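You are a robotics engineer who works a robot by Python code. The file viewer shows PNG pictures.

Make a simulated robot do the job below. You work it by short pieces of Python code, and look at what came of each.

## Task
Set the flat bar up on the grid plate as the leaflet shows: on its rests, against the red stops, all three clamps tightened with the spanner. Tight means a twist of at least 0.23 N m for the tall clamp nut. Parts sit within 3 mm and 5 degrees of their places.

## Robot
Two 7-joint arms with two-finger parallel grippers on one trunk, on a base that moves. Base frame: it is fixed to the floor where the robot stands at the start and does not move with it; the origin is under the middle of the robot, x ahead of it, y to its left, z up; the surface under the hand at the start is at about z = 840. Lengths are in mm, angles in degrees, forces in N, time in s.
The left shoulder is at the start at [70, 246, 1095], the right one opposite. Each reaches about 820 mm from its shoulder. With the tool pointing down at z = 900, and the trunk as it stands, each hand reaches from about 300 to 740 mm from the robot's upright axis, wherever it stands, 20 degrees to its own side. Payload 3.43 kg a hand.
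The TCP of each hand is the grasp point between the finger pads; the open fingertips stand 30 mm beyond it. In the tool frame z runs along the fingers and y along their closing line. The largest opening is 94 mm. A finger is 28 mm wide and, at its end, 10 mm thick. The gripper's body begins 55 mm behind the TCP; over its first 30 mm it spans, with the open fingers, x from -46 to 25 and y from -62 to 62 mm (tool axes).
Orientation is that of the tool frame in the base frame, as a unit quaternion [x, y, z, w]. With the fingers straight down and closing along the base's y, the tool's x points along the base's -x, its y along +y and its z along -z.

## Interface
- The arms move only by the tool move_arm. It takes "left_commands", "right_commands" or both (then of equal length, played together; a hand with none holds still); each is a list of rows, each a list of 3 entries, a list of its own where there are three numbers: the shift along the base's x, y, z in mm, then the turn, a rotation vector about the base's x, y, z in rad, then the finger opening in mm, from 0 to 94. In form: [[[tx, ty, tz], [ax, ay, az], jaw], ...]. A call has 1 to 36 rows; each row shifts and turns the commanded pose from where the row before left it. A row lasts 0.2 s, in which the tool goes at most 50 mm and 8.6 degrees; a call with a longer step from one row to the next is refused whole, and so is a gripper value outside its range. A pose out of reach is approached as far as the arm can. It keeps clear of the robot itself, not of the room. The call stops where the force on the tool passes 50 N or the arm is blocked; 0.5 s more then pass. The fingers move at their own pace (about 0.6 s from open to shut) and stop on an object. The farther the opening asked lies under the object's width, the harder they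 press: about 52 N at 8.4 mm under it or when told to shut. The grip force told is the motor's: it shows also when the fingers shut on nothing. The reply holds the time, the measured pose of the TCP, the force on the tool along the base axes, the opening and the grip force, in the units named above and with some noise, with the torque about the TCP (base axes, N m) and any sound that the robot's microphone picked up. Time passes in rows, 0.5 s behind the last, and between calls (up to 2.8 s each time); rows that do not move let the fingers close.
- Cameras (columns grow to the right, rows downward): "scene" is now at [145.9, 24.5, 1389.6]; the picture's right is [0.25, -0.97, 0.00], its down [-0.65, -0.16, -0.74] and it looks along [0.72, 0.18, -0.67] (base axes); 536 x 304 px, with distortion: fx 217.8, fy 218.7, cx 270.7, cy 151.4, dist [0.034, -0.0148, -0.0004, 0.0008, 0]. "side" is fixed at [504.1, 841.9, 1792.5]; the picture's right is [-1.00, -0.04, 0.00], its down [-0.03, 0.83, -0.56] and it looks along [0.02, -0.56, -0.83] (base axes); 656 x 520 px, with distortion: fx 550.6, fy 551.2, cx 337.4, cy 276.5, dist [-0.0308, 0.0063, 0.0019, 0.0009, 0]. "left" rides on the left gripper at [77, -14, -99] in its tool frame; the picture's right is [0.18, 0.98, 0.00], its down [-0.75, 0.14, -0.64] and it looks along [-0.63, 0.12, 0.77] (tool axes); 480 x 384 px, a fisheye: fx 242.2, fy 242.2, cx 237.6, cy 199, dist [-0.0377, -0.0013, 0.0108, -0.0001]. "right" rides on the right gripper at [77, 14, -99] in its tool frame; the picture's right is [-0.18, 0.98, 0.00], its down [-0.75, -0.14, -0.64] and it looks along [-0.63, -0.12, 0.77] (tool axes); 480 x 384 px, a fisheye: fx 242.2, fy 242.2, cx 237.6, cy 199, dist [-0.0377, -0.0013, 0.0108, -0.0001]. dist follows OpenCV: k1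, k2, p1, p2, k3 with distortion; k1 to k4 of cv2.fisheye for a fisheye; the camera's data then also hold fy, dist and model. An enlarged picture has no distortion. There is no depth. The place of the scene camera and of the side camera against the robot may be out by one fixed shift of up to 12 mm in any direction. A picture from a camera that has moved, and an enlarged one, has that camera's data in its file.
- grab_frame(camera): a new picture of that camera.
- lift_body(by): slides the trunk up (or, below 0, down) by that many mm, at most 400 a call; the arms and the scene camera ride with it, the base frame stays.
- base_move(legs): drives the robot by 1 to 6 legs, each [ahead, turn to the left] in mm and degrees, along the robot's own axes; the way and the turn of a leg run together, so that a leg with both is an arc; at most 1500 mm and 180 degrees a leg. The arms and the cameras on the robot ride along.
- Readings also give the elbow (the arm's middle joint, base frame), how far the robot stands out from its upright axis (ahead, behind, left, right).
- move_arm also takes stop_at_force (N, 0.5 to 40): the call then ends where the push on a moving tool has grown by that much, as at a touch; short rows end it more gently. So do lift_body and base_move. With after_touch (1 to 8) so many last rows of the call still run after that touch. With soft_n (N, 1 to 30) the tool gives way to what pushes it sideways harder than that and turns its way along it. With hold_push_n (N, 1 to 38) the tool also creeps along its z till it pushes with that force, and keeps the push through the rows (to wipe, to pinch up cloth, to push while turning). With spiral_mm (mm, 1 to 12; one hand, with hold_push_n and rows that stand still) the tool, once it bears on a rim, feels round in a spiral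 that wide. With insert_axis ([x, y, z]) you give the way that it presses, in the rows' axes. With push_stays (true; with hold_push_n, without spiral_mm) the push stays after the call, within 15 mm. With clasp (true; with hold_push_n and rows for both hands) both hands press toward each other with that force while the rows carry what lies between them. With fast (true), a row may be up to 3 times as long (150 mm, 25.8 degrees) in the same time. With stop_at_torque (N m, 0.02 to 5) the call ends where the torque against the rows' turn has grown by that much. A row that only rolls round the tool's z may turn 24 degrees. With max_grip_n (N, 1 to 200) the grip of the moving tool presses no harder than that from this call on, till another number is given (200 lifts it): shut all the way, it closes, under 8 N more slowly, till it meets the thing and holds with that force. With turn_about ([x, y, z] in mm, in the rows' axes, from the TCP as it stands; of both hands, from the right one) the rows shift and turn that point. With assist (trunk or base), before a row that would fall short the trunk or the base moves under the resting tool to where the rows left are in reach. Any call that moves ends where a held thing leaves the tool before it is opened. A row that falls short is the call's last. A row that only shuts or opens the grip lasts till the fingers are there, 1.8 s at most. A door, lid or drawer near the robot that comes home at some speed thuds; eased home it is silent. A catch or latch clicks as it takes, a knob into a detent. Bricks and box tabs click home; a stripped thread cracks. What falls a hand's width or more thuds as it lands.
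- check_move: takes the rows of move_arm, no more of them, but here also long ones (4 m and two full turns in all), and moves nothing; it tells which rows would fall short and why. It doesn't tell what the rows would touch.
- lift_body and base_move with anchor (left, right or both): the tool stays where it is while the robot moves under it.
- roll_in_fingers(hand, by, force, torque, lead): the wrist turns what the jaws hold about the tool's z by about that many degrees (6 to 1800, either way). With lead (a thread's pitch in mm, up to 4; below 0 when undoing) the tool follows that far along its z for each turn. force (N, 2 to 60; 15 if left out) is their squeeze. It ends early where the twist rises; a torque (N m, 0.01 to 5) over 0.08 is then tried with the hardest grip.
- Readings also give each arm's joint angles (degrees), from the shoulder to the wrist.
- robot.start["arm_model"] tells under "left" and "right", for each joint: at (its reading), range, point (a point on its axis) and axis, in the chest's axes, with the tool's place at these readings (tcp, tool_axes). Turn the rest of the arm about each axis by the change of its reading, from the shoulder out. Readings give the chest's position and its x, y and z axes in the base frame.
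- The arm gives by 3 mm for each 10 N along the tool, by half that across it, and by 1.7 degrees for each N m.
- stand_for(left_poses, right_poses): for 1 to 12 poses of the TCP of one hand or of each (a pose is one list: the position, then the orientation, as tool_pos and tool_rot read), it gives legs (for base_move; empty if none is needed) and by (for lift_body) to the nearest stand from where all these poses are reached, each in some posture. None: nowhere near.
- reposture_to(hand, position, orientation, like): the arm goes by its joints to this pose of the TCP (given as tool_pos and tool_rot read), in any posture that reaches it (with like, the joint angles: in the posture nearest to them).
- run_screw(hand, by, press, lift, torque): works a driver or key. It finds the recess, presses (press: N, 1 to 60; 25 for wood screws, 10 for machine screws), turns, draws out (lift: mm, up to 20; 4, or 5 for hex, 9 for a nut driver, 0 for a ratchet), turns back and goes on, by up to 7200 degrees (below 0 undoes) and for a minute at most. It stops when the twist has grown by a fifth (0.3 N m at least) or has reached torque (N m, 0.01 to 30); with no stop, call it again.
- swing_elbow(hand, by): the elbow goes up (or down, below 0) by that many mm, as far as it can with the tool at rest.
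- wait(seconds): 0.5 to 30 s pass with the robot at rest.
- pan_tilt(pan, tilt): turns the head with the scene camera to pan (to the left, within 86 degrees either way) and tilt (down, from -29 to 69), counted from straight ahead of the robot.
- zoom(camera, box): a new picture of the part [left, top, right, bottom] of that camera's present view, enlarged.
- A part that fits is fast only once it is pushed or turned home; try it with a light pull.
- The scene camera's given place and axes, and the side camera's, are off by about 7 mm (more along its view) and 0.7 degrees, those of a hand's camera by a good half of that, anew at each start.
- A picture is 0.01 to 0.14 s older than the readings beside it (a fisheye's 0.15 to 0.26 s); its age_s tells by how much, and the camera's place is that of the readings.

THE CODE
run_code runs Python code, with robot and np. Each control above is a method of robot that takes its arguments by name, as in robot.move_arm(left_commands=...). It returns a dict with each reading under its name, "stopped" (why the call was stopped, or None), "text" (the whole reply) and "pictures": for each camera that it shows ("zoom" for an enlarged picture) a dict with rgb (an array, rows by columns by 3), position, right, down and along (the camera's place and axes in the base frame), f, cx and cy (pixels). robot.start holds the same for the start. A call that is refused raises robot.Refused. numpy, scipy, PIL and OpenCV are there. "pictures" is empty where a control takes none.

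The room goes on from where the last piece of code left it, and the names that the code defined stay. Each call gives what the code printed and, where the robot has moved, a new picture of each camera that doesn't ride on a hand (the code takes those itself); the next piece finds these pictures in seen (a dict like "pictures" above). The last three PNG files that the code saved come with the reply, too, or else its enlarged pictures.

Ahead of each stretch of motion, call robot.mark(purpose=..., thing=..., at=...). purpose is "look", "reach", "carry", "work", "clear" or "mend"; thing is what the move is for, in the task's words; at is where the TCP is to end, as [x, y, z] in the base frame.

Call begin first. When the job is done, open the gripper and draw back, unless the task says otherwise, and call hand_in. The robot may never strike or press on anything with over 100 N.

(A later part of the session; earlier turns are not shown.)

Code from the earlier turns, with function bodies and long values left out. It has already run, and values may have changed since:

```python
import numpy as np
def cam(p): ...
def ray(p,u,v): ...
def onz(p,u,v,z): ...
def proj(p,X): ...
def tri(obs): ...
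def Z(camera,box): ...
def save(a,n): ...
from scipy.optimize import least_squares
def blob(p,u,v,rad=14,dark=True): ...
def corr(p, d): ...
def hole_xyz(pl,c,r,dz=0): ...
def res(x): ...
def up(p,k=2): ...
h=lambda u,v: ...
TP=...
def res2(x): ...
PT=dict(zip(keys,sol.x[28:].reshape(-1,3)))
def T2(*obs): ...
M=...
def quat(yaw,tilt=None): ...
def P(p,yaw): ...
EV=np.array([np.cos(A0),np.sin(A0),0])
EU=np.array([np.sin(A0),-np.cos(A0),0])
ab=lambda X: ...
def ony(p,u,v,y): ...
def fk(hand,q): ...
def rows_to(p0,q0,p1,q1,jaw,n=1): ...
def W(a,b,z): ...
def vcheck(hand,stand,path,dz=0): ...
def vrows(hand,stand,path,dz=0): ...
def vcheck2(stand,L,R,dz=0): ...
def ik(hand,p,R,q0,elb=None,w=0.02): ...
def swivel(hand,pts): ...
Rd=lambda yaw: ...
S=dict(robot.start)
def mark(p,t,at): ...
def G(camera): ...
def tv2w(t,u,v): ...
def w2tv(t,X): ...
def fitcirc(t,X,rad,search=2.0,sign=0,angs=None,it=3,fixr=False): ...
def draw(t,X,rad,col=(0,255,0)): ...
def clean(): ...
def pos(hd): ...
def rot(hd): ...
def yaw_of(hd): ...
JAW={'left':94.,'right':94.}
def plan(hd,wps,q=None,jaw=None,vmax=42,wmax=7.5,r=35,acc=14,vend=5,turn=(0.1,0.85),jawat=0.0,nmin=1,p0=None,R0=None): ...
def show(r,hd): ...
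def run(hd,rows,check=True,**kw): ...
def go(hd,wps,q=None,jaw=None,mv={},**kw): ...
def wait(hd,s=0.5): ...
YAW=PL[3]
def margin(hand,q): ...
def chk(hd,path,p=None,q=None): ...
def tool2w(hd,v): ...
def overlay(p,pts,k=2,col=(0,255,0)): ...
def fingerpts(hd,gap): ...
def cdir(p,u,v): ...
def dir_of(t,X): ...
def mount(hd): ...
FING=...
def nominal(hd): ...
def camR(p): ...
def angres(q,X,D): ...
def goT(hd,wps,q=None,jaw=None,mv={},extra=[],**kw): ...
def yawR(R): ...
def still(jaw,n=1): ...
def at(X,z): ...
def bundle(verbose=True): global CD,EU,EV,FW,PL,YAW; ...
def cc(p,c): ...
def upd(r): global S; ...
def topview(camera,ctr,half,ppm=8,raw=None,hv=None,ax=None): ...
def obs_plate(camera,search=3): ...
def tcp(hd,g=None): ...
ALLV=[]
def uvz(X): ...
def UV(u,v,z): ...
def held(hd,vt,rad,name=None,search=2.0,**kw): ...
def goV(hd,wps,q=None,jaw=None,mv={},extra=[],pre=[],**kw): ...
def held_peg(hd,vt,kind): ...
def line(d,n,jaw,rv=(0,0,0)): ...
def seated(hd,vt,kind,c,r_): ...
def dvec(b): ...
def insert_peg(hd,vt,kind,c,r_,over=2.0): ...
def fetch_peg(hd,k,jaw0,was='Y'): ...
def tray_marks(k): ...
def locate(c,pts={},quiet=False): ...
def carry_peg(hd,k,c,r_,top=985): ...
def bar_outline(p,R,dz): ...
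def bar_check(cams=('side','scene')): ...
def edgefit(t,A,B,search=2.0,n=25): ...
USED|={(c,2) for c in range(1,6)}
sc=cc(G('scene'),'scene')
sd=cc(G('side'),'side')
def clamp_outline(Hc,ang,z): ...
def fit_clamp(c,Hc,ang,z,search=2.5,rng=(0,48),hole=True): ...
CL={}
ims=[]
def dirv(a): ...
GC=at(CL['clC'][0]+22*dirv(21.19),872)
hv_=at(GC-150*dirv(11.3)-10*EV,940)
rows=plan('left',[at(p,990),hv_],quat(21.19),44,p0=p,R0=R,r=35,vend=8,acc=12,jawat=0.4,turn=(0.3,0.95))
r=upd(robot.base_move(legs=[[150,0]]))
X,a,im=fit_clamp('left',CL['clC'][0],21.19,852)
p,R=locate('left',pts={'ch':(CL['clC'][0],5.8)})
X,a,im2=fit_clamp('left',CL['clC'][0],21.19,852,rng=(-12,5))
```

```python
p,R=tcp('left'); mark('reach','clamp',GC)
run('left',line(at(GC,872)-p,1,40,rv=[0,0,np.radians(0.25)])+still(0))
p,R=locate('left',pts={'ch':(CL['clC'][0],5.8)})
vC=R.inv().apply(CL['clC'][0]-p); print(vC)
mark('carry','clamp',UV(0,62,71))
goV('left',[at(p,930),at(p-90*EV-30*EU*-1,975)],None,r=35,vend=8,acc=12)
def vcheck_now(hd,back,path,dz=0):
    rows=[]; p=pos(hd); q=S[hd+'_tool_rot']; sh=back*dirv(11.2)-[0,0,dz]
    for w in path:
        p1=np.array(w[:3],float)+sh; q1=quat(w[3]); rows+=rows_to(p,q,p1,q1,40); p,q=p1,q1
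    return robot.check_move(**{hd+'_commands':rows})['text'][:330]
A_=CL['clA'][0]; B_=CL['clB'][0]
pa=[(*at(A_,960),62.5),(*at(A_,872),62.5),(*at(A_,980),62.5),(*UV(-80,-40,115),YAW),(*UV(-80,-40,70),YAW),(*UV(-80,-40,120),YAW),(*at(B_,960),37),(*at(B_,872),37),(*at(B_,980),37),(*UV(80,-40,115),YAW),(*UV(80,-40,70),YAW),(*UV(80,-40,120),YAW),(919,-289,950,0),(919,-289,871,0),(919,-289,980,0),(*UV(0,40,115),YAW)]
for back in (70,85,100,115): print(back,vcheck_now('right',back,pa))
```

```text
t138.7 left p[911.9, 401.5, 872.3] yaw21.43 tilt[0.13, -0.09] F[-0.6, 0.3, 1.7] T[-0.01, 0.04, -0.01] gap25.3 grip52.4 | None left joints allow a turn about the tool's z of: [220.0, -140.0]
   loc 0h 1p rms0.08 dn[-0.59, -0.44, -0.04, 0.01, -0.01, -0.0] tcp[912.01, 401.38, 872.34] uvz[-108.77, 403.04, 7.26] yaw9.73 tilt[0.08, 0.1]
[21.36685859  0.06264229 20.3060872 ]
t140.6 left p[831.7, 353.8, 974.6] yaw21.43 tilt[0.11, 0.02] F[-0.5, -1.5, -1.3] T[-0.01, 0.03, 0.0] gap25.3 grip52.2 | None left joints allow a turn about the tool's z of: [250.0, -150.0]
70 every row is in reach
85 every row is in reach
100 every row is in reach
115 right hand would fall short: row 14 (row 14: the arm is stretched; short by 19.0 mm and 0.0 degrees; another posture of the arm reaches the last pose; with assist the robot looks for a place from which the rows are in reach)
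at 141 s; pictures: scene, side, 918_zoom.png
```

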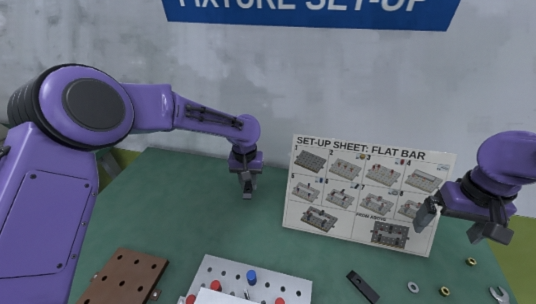

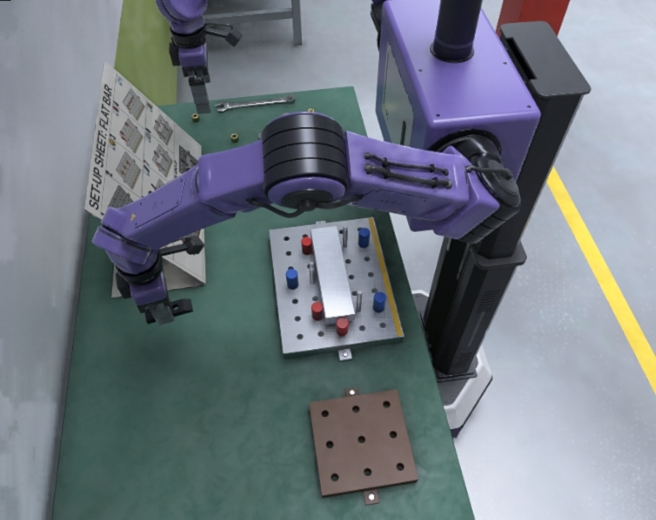

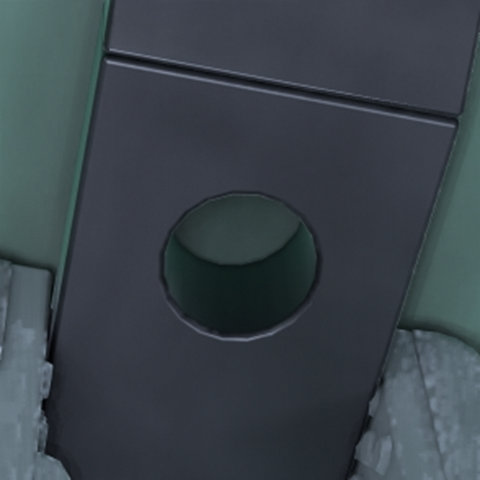

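```python
mark('carry','clamp',UV(0,61.4,71.6))
r=upd(robot.base_move(legs=[[-92,0]])); show(r,'left'); print(S['robot x, y, heading'])
hov=UV(0,40+vC[0],103)
goV('left',[UV(0,40+vC[0]+8,116),hov],quat(YAW),r=20,vend=3,acc=11,extra=still(0))
p,R=locate('left')
X,a,im=fit_clamp('left',p+R.apply(vC),yawR(R),(p+R.apply(vC))[2],rng=(-12,5)); print(uvz(X),a-YAW,R.inv().apply(X-p)); 
ims=[]
for c in('side','scene'):
    locate(c,quiet=True); row=[]
    for u,v in((-80,-40),(80,-40)):
        t=topview(c,UV(u,v,63),12,ppm=16); X,rr,fr=fitcirc(t,UV(u,v,63),4.1,search=1.2); print(c,uvz(X).round(2),round(rr,2),round(fr,2)); row.append(draw(t,X,rr))
    ims.append(np.hstack(row))
save(np.vstack(ims+[im]),'b.png'); save(up(G('left')),'a.png')
```

```text
t142.4 left p[743.6, 337.1, 973.6] yaw21.43 tilt[0.0, 0.0] F[0.1, 0.1, -1.8] T[0.04, 0.0, -0.01] gap25.3 grip51.8 | None
[214.9, 24.4, 11.1]
t144.9 left p[598.2, 225.6, 969.6] yaw11.82 tilt[0.13, -0.1] F[-0.2, 0.1, -3.2] T[-0.01, -0.03, 0.02] gap25.3 grip52.0 | None left joints allow a turn about the tool's z of: [270.0, -100.0]
   loc 10h 0p rms0.15 dn[-0.02, 0.89, 0.92, -0.01, -0.0, 0.0] tcp[598.23, 225.98, 969.1] uvz[-0.14, 60.36, 104.03] yaw0.14 tilt[0.07, 0.11]
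   clamp left [577.5  221.64 948.75] r 5.86 0.86 ang 11.75 [[0.04, -0.45, 0.92], [-0.03, 0.43, 1.0]]
[-6.42995985e-02  3.91838323e+01  8.36788638e+01] 0.13744955451619845 [ 2.12132259e+01 -1.18727990e-03  2.03064641e+01]
side [-78.65 -40.29  63.  ] 3.97 1.0
side [ 80.81 -40.04  63.  ] 4.7 0.69
scene [-80.56 -39.42  63.  ] 3.97 1.0
scene [ 80.03 -39.45  63.  ] 3.97 0.96
at 145 s; pictures: scene, side, b.png, a.png
```

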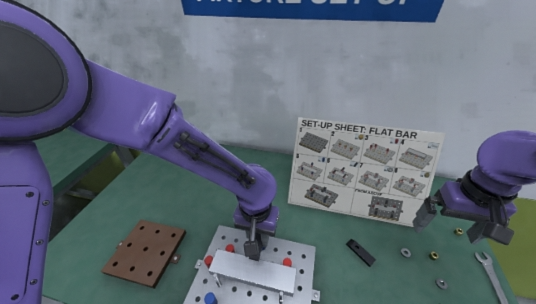

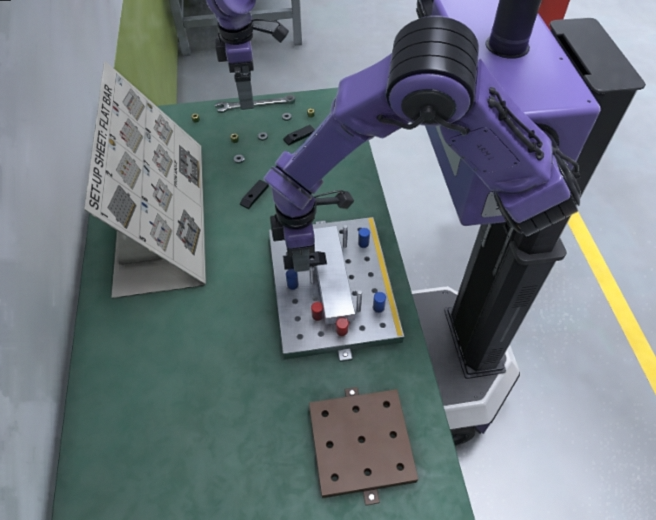

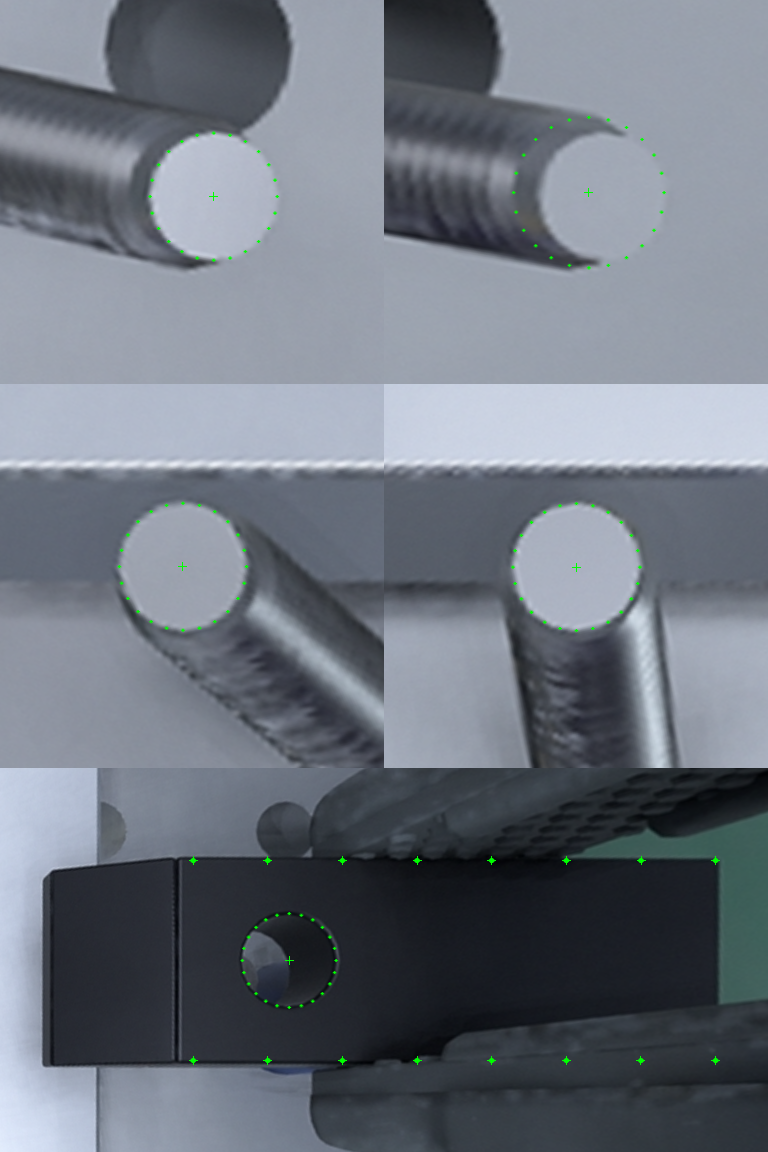

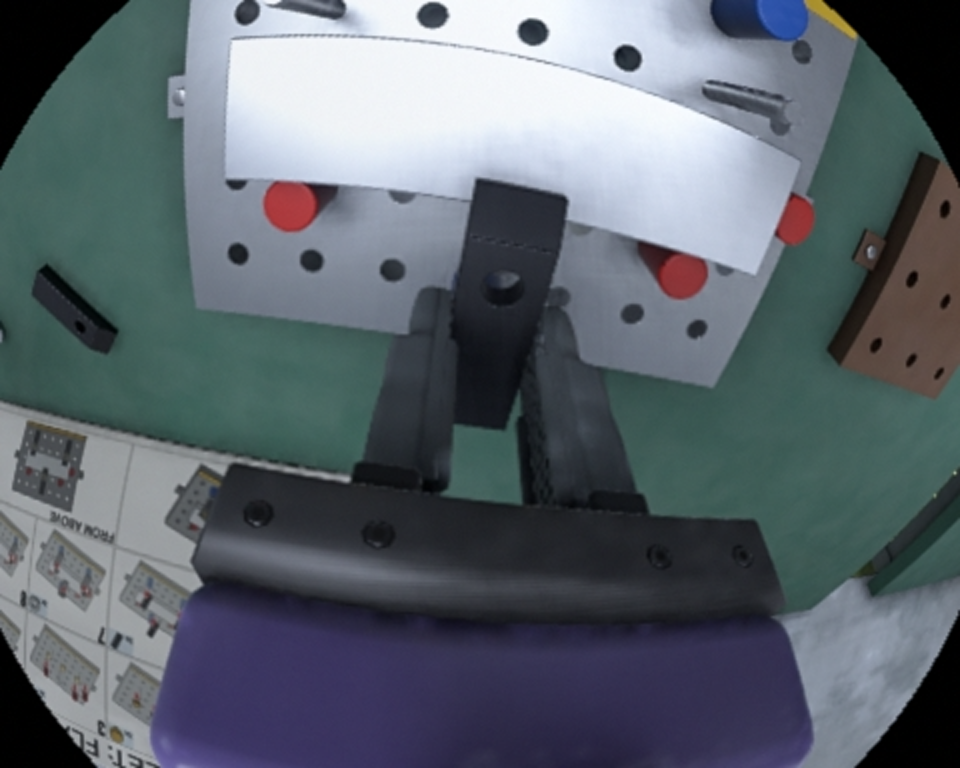

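```python
vC=np.array([21.25,0.0,20.3]); STUD=65.1
def thread_on(hd,vt,thick,u,v,zbot,over=2.5,force=7,step=5,dyaw=0):
    """vt: top centre of the hole in the tool frame"""
    p,R=tcp(hd); b=p+R.apply(vt+[0,0,thick]); d=UV(u,v,0)-b; d[2]=0; hgt=uvz(b)[2]
    print('   corr u,v',(d@EU).round(2),(d@EV).round(2),'bottom at',round(hgt,1))
    L=hgt-zbot+over-1.5
    rows=line(d+[0,0,-1.5],1,JAW[hd],rv=[0,0,np.radians(dyaw)])+line([0,0,-L],int(np.ceil(L/step)),JAW[hd])+still(JAW[hd],2)
    r=run(hd,rows,stop_at_force=force)
    if r['stopped']: wait(hd)
    p,R=locate(hd); b=uvz(p+R.apply(vt+[0,0,thick])); print('   bottom at',b.round(2),'want',(u,v,zbot)); return b
b=thread_on('left',vC,12,0,40,39.3,dyaw=-0.14); save(up(G('left')),'a.png')
```

```text
corr u,v 0.05 0.83 bottom at 71.7
t147.3 left p[599.9, 224.9, 937.7] yaw11.82 tilt[0.13, -0.1] F[0.7, 1.0, -2.4] T[0.02, 0.0, 0.01] gap25.3 grip52.6 | stopped in row 10 (left hand): the force on the tool changed by as much as was asked; the commanded pose now lies on the row's line, as far along as the tool got left joints allow a turn about the tool's z of: [270.0, -90.0] stopped in row 10 (left hand): the force on the tool changed by as much as was asked; the commanded pose now lies on the row's line, as far along as the tool got
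t147.8 left p[600.1, 224.9, 937.7] yaw11.82 tilt[0.13, -0.1] F[-0.1, 0.0, -1.6] T[0.01, -0.01, 0.02] gap25.3 grip52.1 | None
   loc 7h 0p rms0.16 dn[-0.81, 0.19, -1.0, -0.03, 0.05, -0.03] tcp[599.64, 225.39, 937.34] uvz[0.72, 61.62, 72.26] yaw0.14 tilt[0.03, -0.03]
   bottom at [ 0.79 40.36 39.97] want (0, 40, 39.3)
at 148 s; pictures: scene, side, a.png
```

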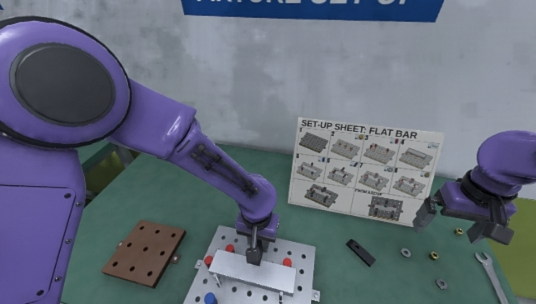

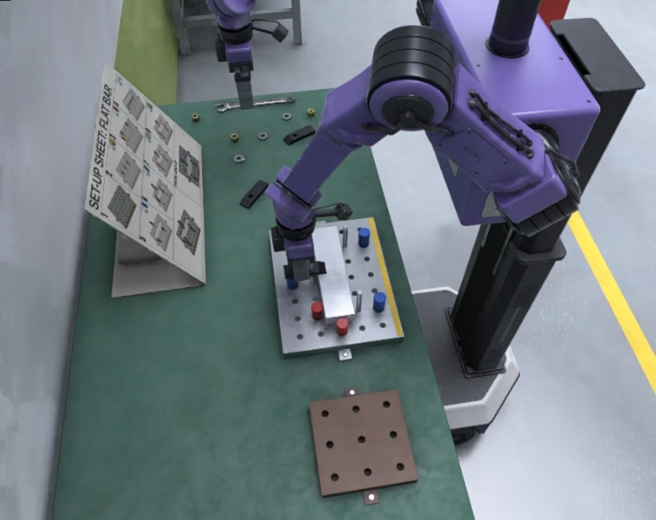

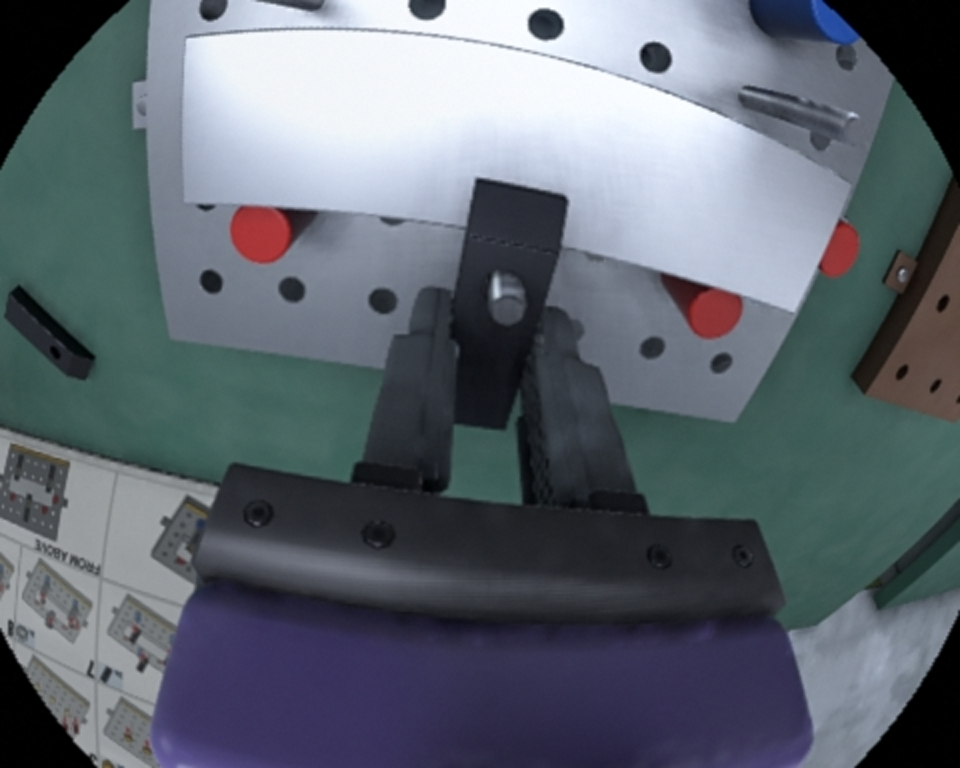

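```python
locate('side',quiet=True); locate('scene',quiet=True)
p,R=locate('right',pts={'ah':(CL['clA'][0],5.8),'bh':(CL['clB'][0],5.8)})
ims=[]; OB={}
for k in('wA','wB','wC','nutA','nutB','nutC'):
    X0=T2(*TP[k])[0]; z=846 if k[0]=='w' else 856; X0=at(X0,z); row=[]; obs=[]
    for c in('side','scene','right'):
        try: t=topview(c,X0,16,ppm=10)
        except Exception as e: row.append(np.zeros((320,320,3),np.uint8)); continue
        X,rr,fr=fitcirc(t,X0,5.4 if k[0]=='w' else 5.3,search=1.6); row.append(draw(t,X,rr))
        print(k,c,X.round(2),round(rr,2),round(fr,2))
        if fr>0.4: obs.append((t['zc'],*proj(t['zc'],X)[0]))
    if len(obs)>1: OB[k]=tri(obs)[0]; print('   ->',OB[k].round(2),tri(obs)[1])
    ims.append(np.vstack(row))
save(np.hstack(ims),'a.png')
```

```text
loc 1h 2p rms0.23 dn[-0.4, -0.45, -0.12, 0.03, -0.03, 0.02] tcp[744.37, -154.95, 1063.45] uvz[402.41, 126.8, 198.38] yaw-0.39 tilt[-0.0, -0.04]
wA side [ 786.17 -147.5   846.  ] 5.45 0.96
wA scene [ 785.71 -148.15  846.  ] 5.54 0.87
wA right [ 785.99 -148.19  846.  ] 5.71 0.71
   -> [ 786.28 -148.28  845.26] [0.1, 0.2, 0.1]
wB side [ 737.5 -231.1  846. ] 5.44 0.96
wB scene [ 737.09 -231.69  846.  ] 5.53 0.92
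wB right [ 738.01 -231.84  846.  ] 6.25 0.99
   -> [ 737.9  -232.17  844.98] [0.2, 0.2, 0.3]
wC side [ 684.28 -309.52  846.  ] 5.43 0.81
wC right [ 684.85 -310.37  846.  ] 6.25 1.0
   -> [ 684.72 -311.01  844.75] [0.2, 0.2]
nutA side [ 920.59 -288.82  856.  ] 5.3 0.98
nutA scene [ 920.03 -289.68  856.  ] 5.28 1.0
nutA right [ 919.55 -289.78  856.  ] 5.54 0.32
   -> [ 921.18 -290.43  854.67] [0.0, 0.0]
nutB side [ 806.71 -215.92  856.  ] 5.34 0.99
nutB scene [ 806.23 -216.77  856.  ] 5.33 1.0
nutB right [ 806.86 -216.71  856.  ] 5.35 1.0
   -> [ 807.07 -217.04  855.05] [0.0, 0.2, 0.3]
nutC side [ 621.68 -322.15  856.  ] 5.42 0.87
nutC right [ 622.31 -322.67  856.  ] 5.76 0.59
   -> [ 621.98 -323.32  854.95] [0.2, 0.2]
at 148 s; pictures: a.png
```

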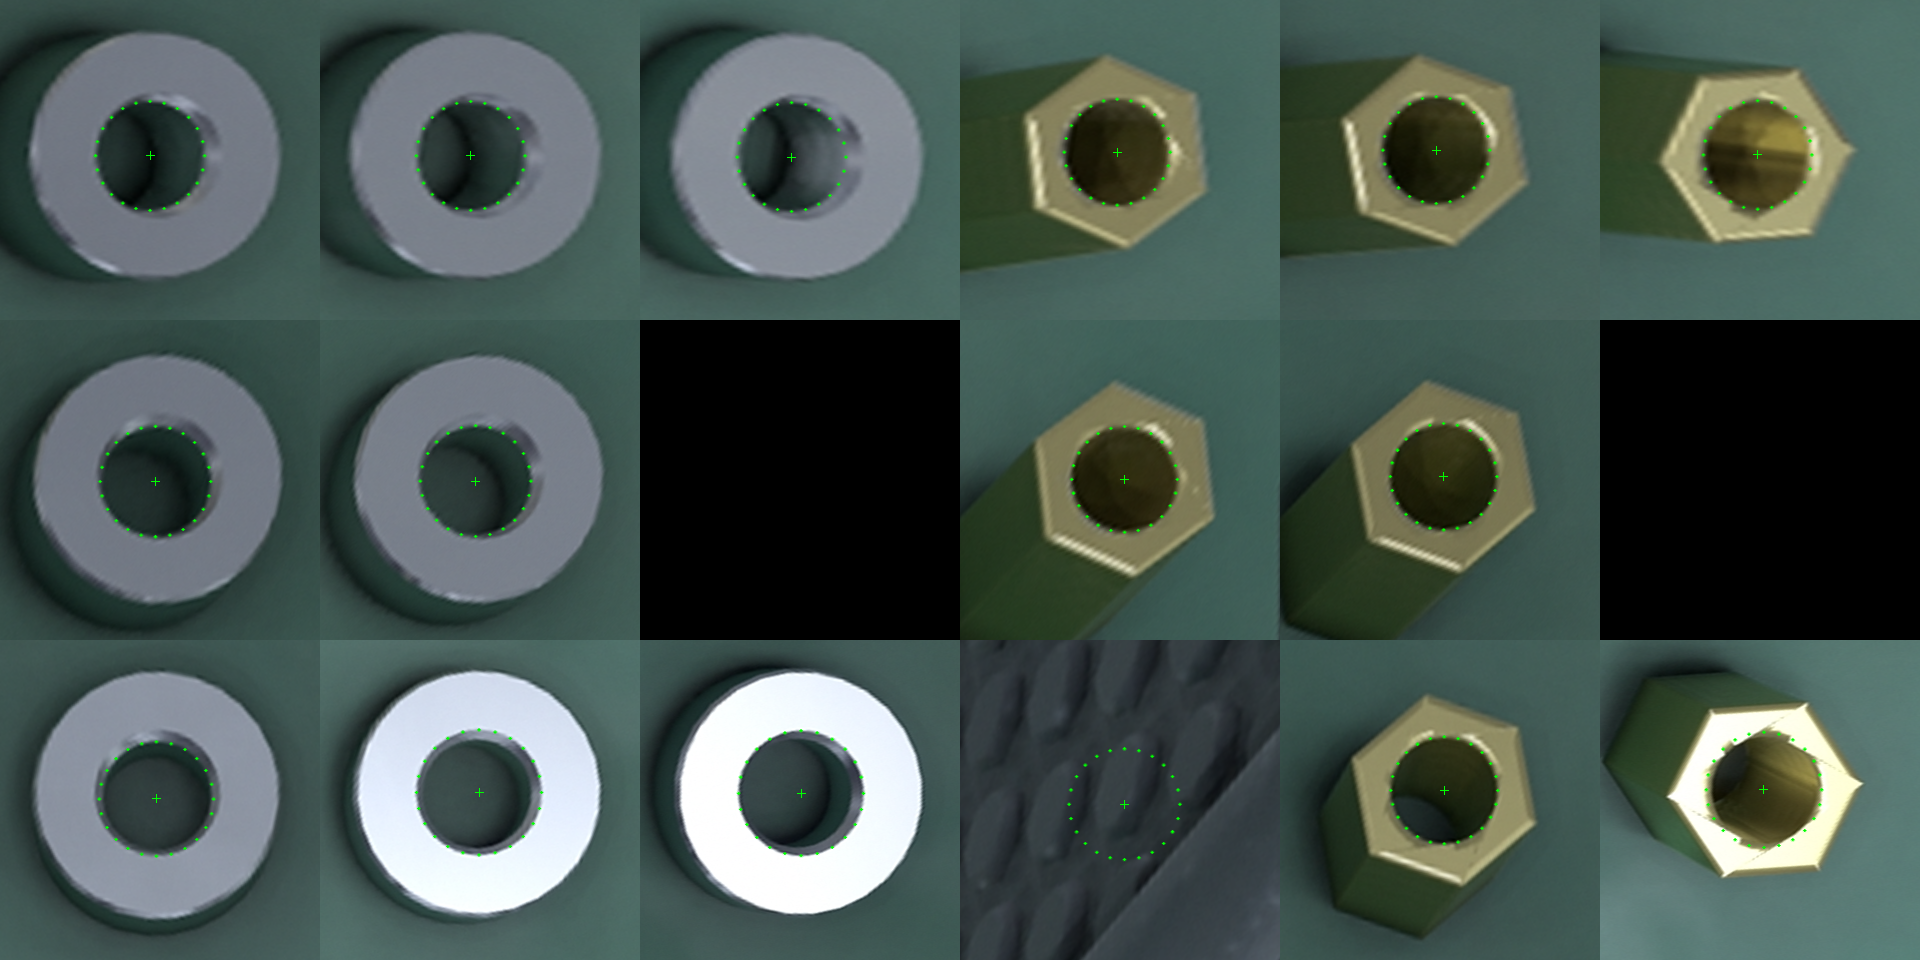

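```python
def run2(l,r_,**kw):
    while len(l)<len(r_): l=l+still(l[-1][2])
    while len(r_)<len(l): r_=r_+still(r_[-1][2])
    t=robot.check_move(left_commands=l,right_commands=r_)['text']
    if 'every row is in reach' not in t: raise RuntimeError(t)
    r=upd(robot.move_arm(left_commands=l,right_commands=r_,**kw)); JAW['left']=l[-1][2]; JAW['right']=r_[-1][2]; show(r,'left'); show(r,'right'); return r
pl_,Rl=tcp('left'); pr_,Rr=tcp('right')
park=W(500,540,1020)
mark('clear','clamp',park); run('left',still(40))
A_,aA=CL['clA']; yA=aA+180; GA=at(A_,872)
mark('reach','clamp',GA)
l=plan('left',[at(pl_,1005),park],None,p0=pl_,R0=Rl,r=35,vend=5,acc=12)
r_=plan('right',[at(GA,975),at(GA,925)],quat(yA),42,p0=pr_,R0=Rr,r=35,vend=3,acc=10,vmax=25,turn=(0,0.85))
run2(l,r_+still(42))
p,R=locate('right',pts={'ah':(A_,5.8)})
X,a,im=fit_clamp('right',A_,aA,852); save(im,'b.png'); save(G('right'),'a.png'); save(G('left'),'c.png')
```

```text
t148.4 left p[600.2, 224.8, 937.8] yaw11.82 tilt[0.13, -0.1] F[0.9, 0.1, -0.1] T[-0.03, -0.01, 0.04] gap40.2 grip0.0 | None left joints allow a turn about the tool's z of: [270.0, -90.0]
t152.0 left p[380.5, 629.2, 1017.7] yaw11.82 tilt[0.25, -0.2] F[0.2, 0.3, -0.1] T[0.01, -0.02, 0.0] gap40.2 grip0.1 | None left joints allow a turn about the tool's z of: [130.0, -250.0] right joints allow a turn about the tool's z of: [190.0, -200.0]
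t152.0 right p[740.8, -19.6, 926.0] yaw62.42 tilt[-0.1, -0.06] F[0.4, 0.0, 0.1] T[-0.02, -0.01, 0.02] gap41.8 grip0.0 | None left joints allow a turn about the tool's z of: [130.0, -250.0] right joints allow a turn about the tool's z of: [190.0, -200.0]
   loc 6h 1p rms0.24 dn[-1.56, 0.02, -0.93, 0.05, 0.03, -0.03] tcp[739.64, -19.37, 926.61] uvz[268.65, 149.47, 61.53] yaw50.74 tilt[0.08, -0.04]
   clamp right [738.56 -19.4  852.  ] r 6.03 0.77 ang -117.16 [[0.56, -0.48, 0.96], [-0.16, 0.01, 0.76]]
at 152 s; pictures: scene, side, b.png, a.png, c.png
```

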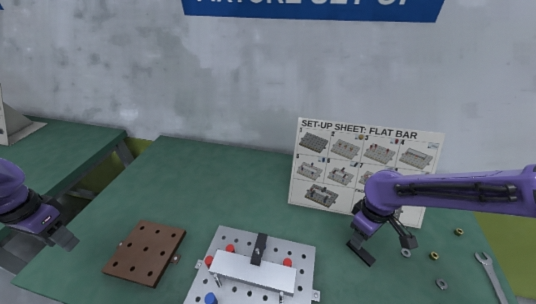

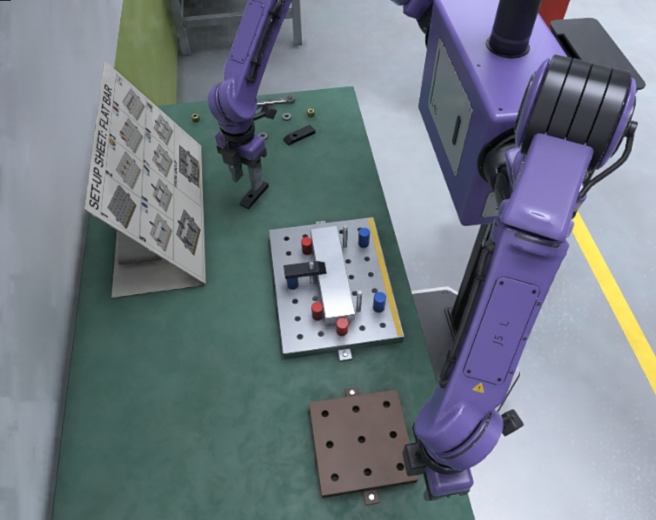

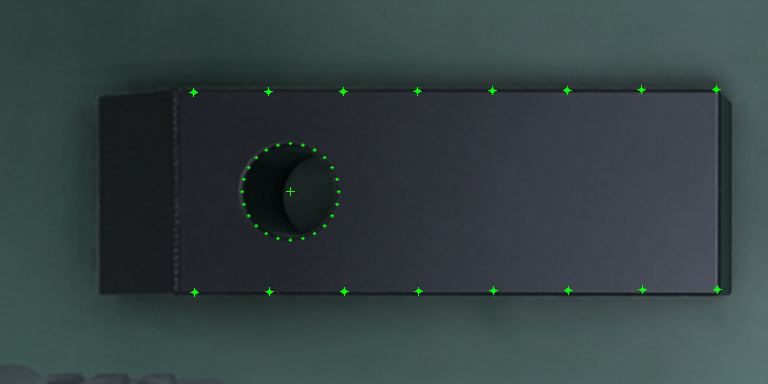

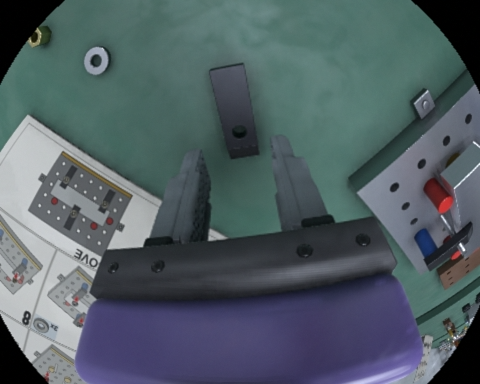

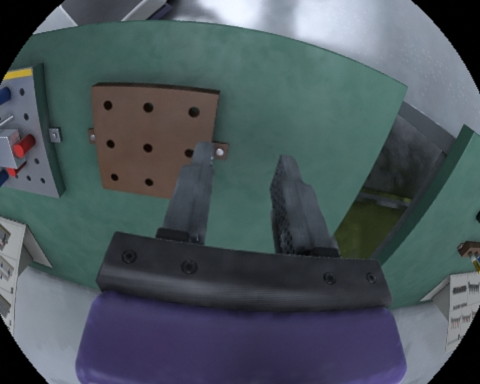

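```python
mark('reach','clamp',GA)
goV('right',[at(GA,877)],quat(yA),40,vmax=20,acc=8,vend=4,turn=(0,0.6))
r=run('right',line([0,0,-10],5,40)+still(40,2),stop_at_force=3)
wait('right')
p,R=locate('right',pts={'ah':(A_,5.8)})
TR=ALLV[-1] if ALLV[-1]['t']==S['time'] else None
X,a,im=fit_clamp('right',A_,aA,852,rng=(20,50)); save(im,'b.png')
g3=Z('right',[165,140,235,210]); g4=Z('right',[240,125,310,195]); save(np.hstack([up(g3),up(g4)]),'a.png')
```

```text
t153.4 right p[738.2, -19.8, 876.0] yaw62.42 tilt[-0.1, -0.06] F[0.4, 0.3, -0.5] T[-0.02, 0.03, 0.0] gap40.8 grip0.1 | None right joints allow a turn about the tool's z of: [200.0, -200.0]
t155.0 right p[739.0, -16.7, 869.5] yaw62.93 tilt[-0.2, -0.12] F[-0.8, -0.2, -0.8] T[-0.02, -0.02, 0.01] gap40.8 grip0.0 | stopped in row 6 (right hand): the force on the tool changed by as much as was asked; the commanded pose now lies on the row's line, as far along as the tool got right joints allow a turn about the tool's z of: [200.0, -200.0] stopped in row 6 (right hand): the force on the tool changed by as much as was asked; the commanded pose now lies on the row's line, as far along as the tool got
t155.5 right p[738.9, -16.7, 869.5] yaw62.93 tilt[-0.2, -0.12] F[-0.7, -0.9, 0.1] T[-0.02, 0.03, -0.03] gap40.8 grip0.2 | None
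   loc 4h 1p rms0.36 dn[-0.11, 0.26, -0.77, 0.05, 0.02, 0.04] tcp[737.24, -17.57, 870.56] uvz[266.41, 147.48, 5.48] yaw51.25 tilt[0.06, -0.04]
   clamp right [738.66 -19.03 852.  ] r 5.73 0.81 ang -118.16 [[-0.0, -0.49, 0.64], [-1.03, 0.69, 0.8]]
at 156 s; pictures: scene, side, b.png, a.png
```

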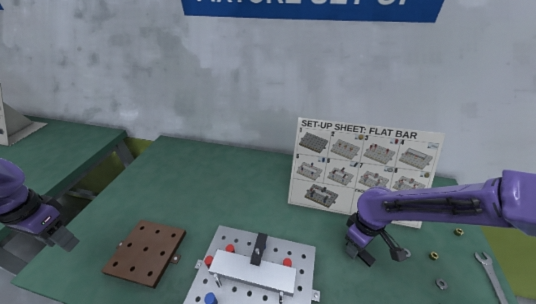

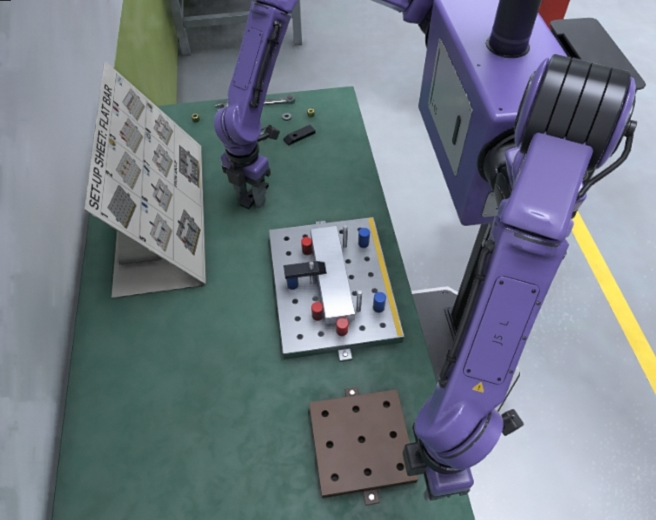

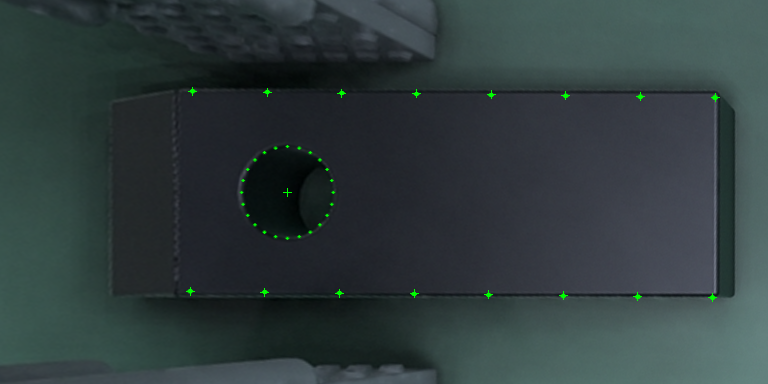

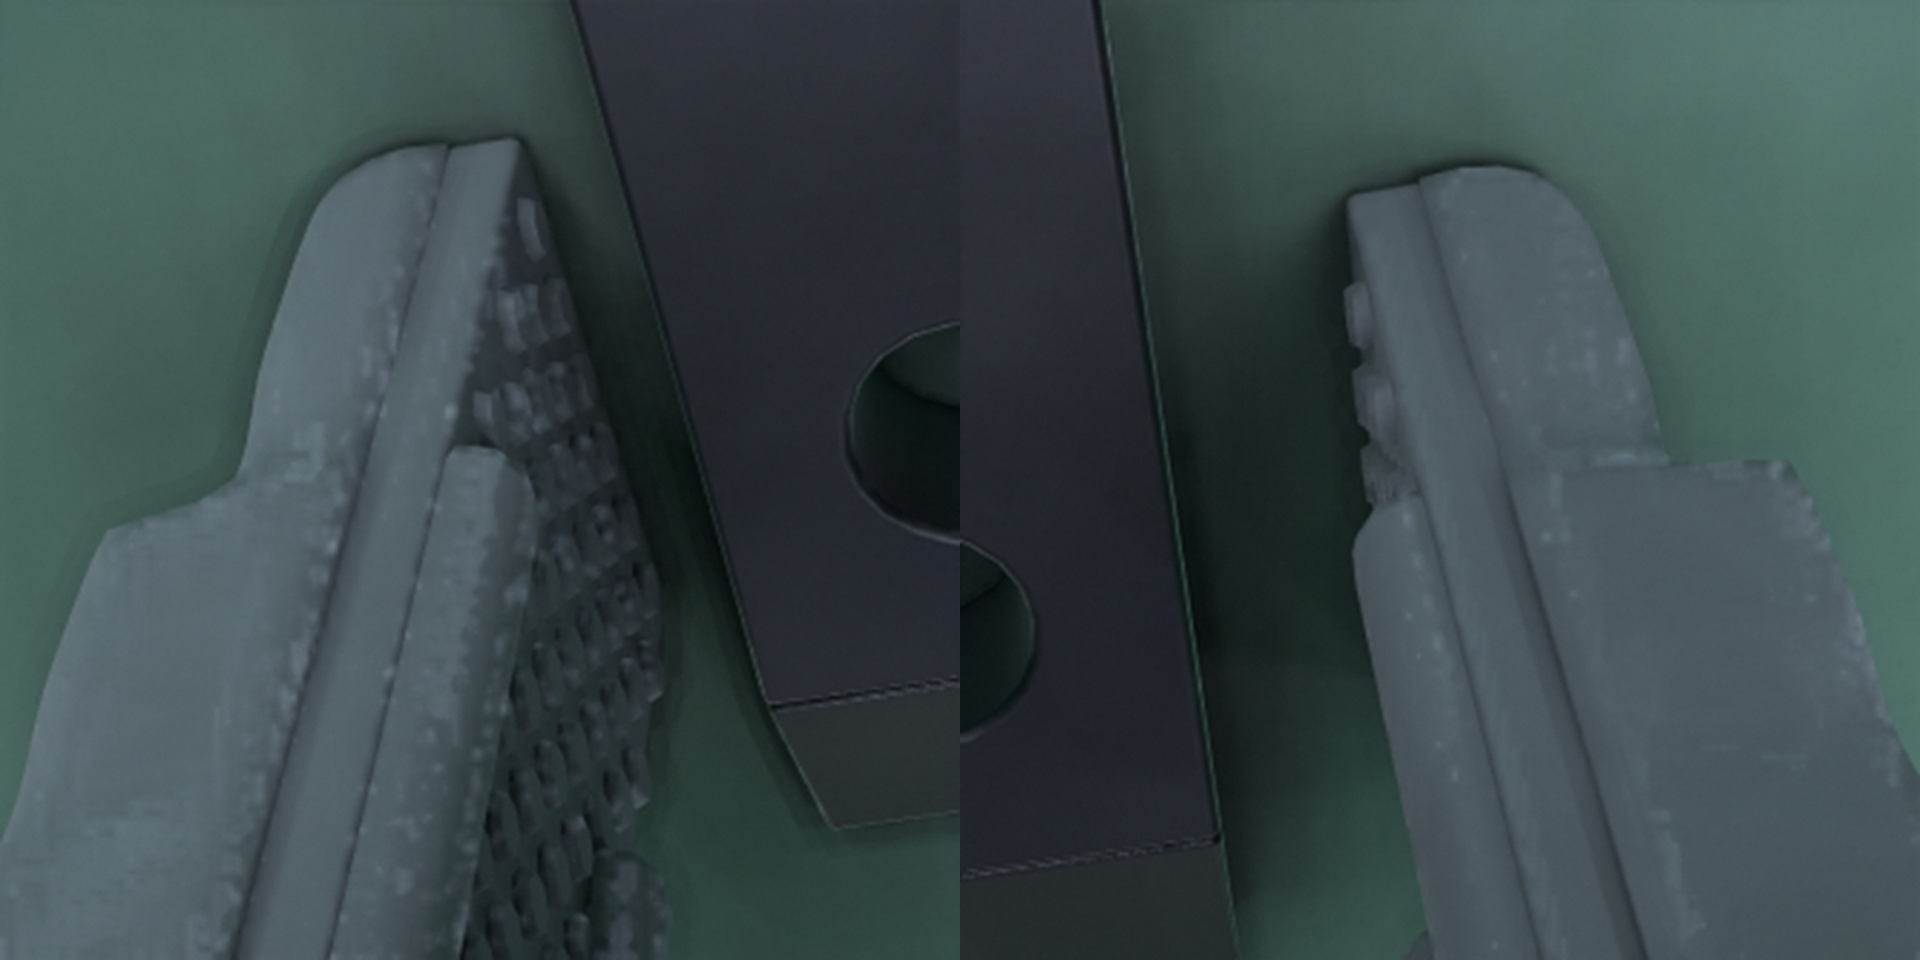

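```python
FING['right']+=[((1,-1),40.8,cdir(g3,*h(518,137))),((1,1),40.8,cdir(g4,*h(386,195)))]
p,R=tcp('right')
run('right',line(at(GA,871.8)-p,1,40,rv=[0,0,np.radians(yA-yawR(R))])+still(0))
p,R=locate('right',pts={'ah':(A_,5.8)})
vA=R.inv().apply(A_-p); print(vA)
mark('carry','clamp',UV(-80,-40,71))
hov=UV(-80,-40+vA[0],STUD+7+12+vA[2])
goV('right',[at(p,990),at(hov,990),hov],quat(YAW),r=40,vend=3,acc=11,extra=still(0),turn=(0.15,0.8))
p,R=locate('right')
X,a,im=fit_clamp('right',p+R.apply(vA),yawR(R)+180,(p+R.apply(vA))[2],rng=(20,50)); print(uvz(X),a-YAW,R.inv().apply(X-p)); save(im,'b.png'); save(up(G('right')),'a.png')
```

```text
t156.2 right p[740.0, -18.2, 871.0] yaw62.36 tilt[-0.1, -0.06] F[-0.6, 0.2, -0.7] T[-0.01, 0.07, 0.0] gap25.4 grip52.1 | None right joints allow a turn about the tool's z of: [200.0, -200.0]
   loc 4h 1p rms0.27 dn[0.38, -0.17, -0.27, 0.04, 0.09, -0.13] tcp[738.63, -18.91, 871.47] uvz[268.0, 148.58, 6.39] yaw50.79 tilt[0.09, -0.05]
[ 0.13004331 -0.12665362 19.46719385]
t161.2 right p[483.3, 283.4, 967.3] yaw11.59 tilt[0.22, 0.14] F[0.1, -0.4, -1.4] T[0.03, -0.03, -0.01] gap25.4 grip52.3 | None right joints allow a turn about the tool's z of: [40.0, -310.0]
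   loc 10h 0p rms0.24 dn[-0.63, 0.48, -2.2, 0.03, -0.09, 0.02] tcp[483.16, 283.01, 970.19] uvz[-79.17, -40.87, 105.12] yaw-0.05 tilt[-0.16, 0.18]
   clamp right [482.93 282.91 950.73] r 5.89 0.77 ang 191.46 [[-0.08, -0.47, 1.0], [-0.14, 0.32, 1.0]]
[-79.11933036 -41.11190015  85.64959415] 179.84266385876225 [ 0.30380528 -0.10624824 19.46669351]
at 161 s; pictures: scene, side, b.png, a.png
```

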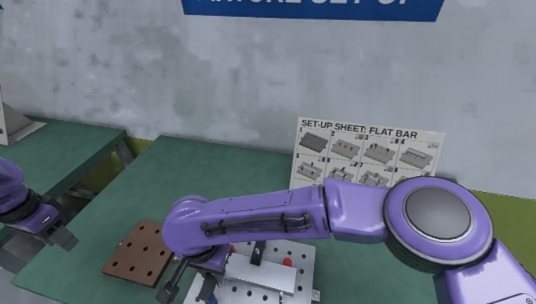

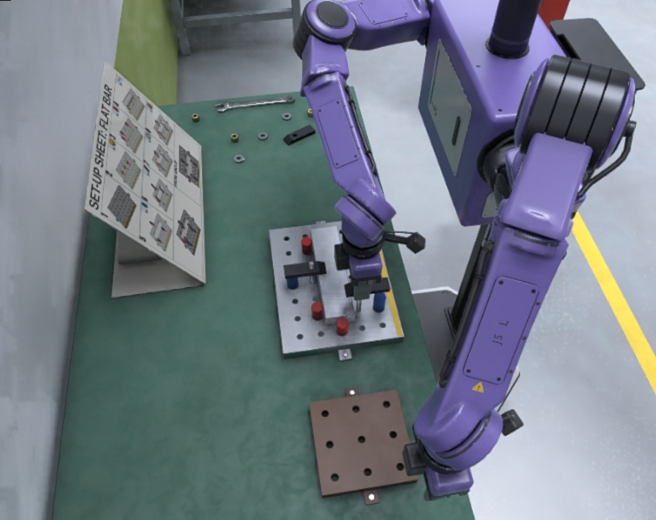

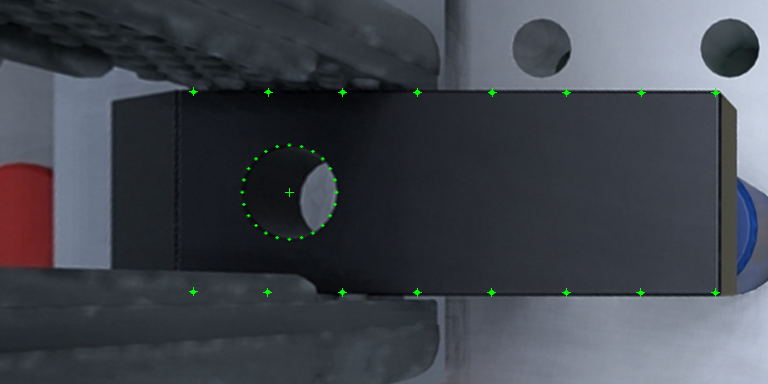

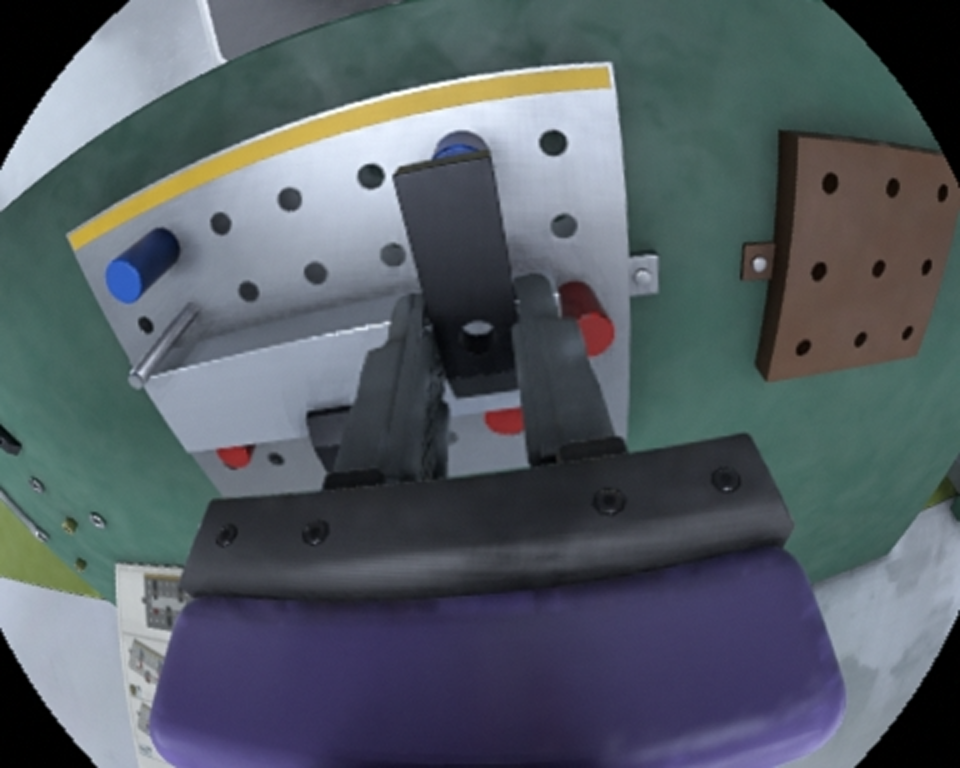

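```python
vA=np.array([0.2,-0.1,19.47])
b=thread_on('right',vA,12,-80,-40,39.3,dyaw=0.15); save(up(G('right')),'a.png')
```

```text
corr u,v -0.84 0.97 bottom at 73.6
t163.8 right p[485.6, 284.2, 936.7] yaw11.71 tilt[-0.14, 0.22] F[0.5, -0.2, -1.6] T[0.0, -0.02, -0.01] gap25.4 grip52.1 | stopped in row 11 (right hand): the force on the tool changed by as much as was asked; the commanded pose now lies on the row's line, as far along as the tool got right joints allow a turn about the tool's z of: [30.0, -310.0] stopped in row 11 (right hand): the force on the tool changed by as much as was asked; the commanded pose now lies on the row's line, as far along as the tool got
t164.3 right p[485.6, 284.2, 936.9] yaw11.71 tilt[-0.14, 0.22] F[-0.6, -0.7, -2.1] T[-0.01, -0.02, -0.01] gap25.4 grip52.0 | None
   loc 9h 0p rms0.19 dn[-1.19, 1.64, 0.04, -0.01, 0.0, -0.09] tcp[484.81, 284.44, 936.84] uvz[-80.25, -38.97, 71.76] yaw0.10 tilt[-0.19, -0.1]
   bottom at [-80.25 -39.22  40.29] want (-80, -40, 39.3)
at 164 s; pictures: scene, side, a.png
```

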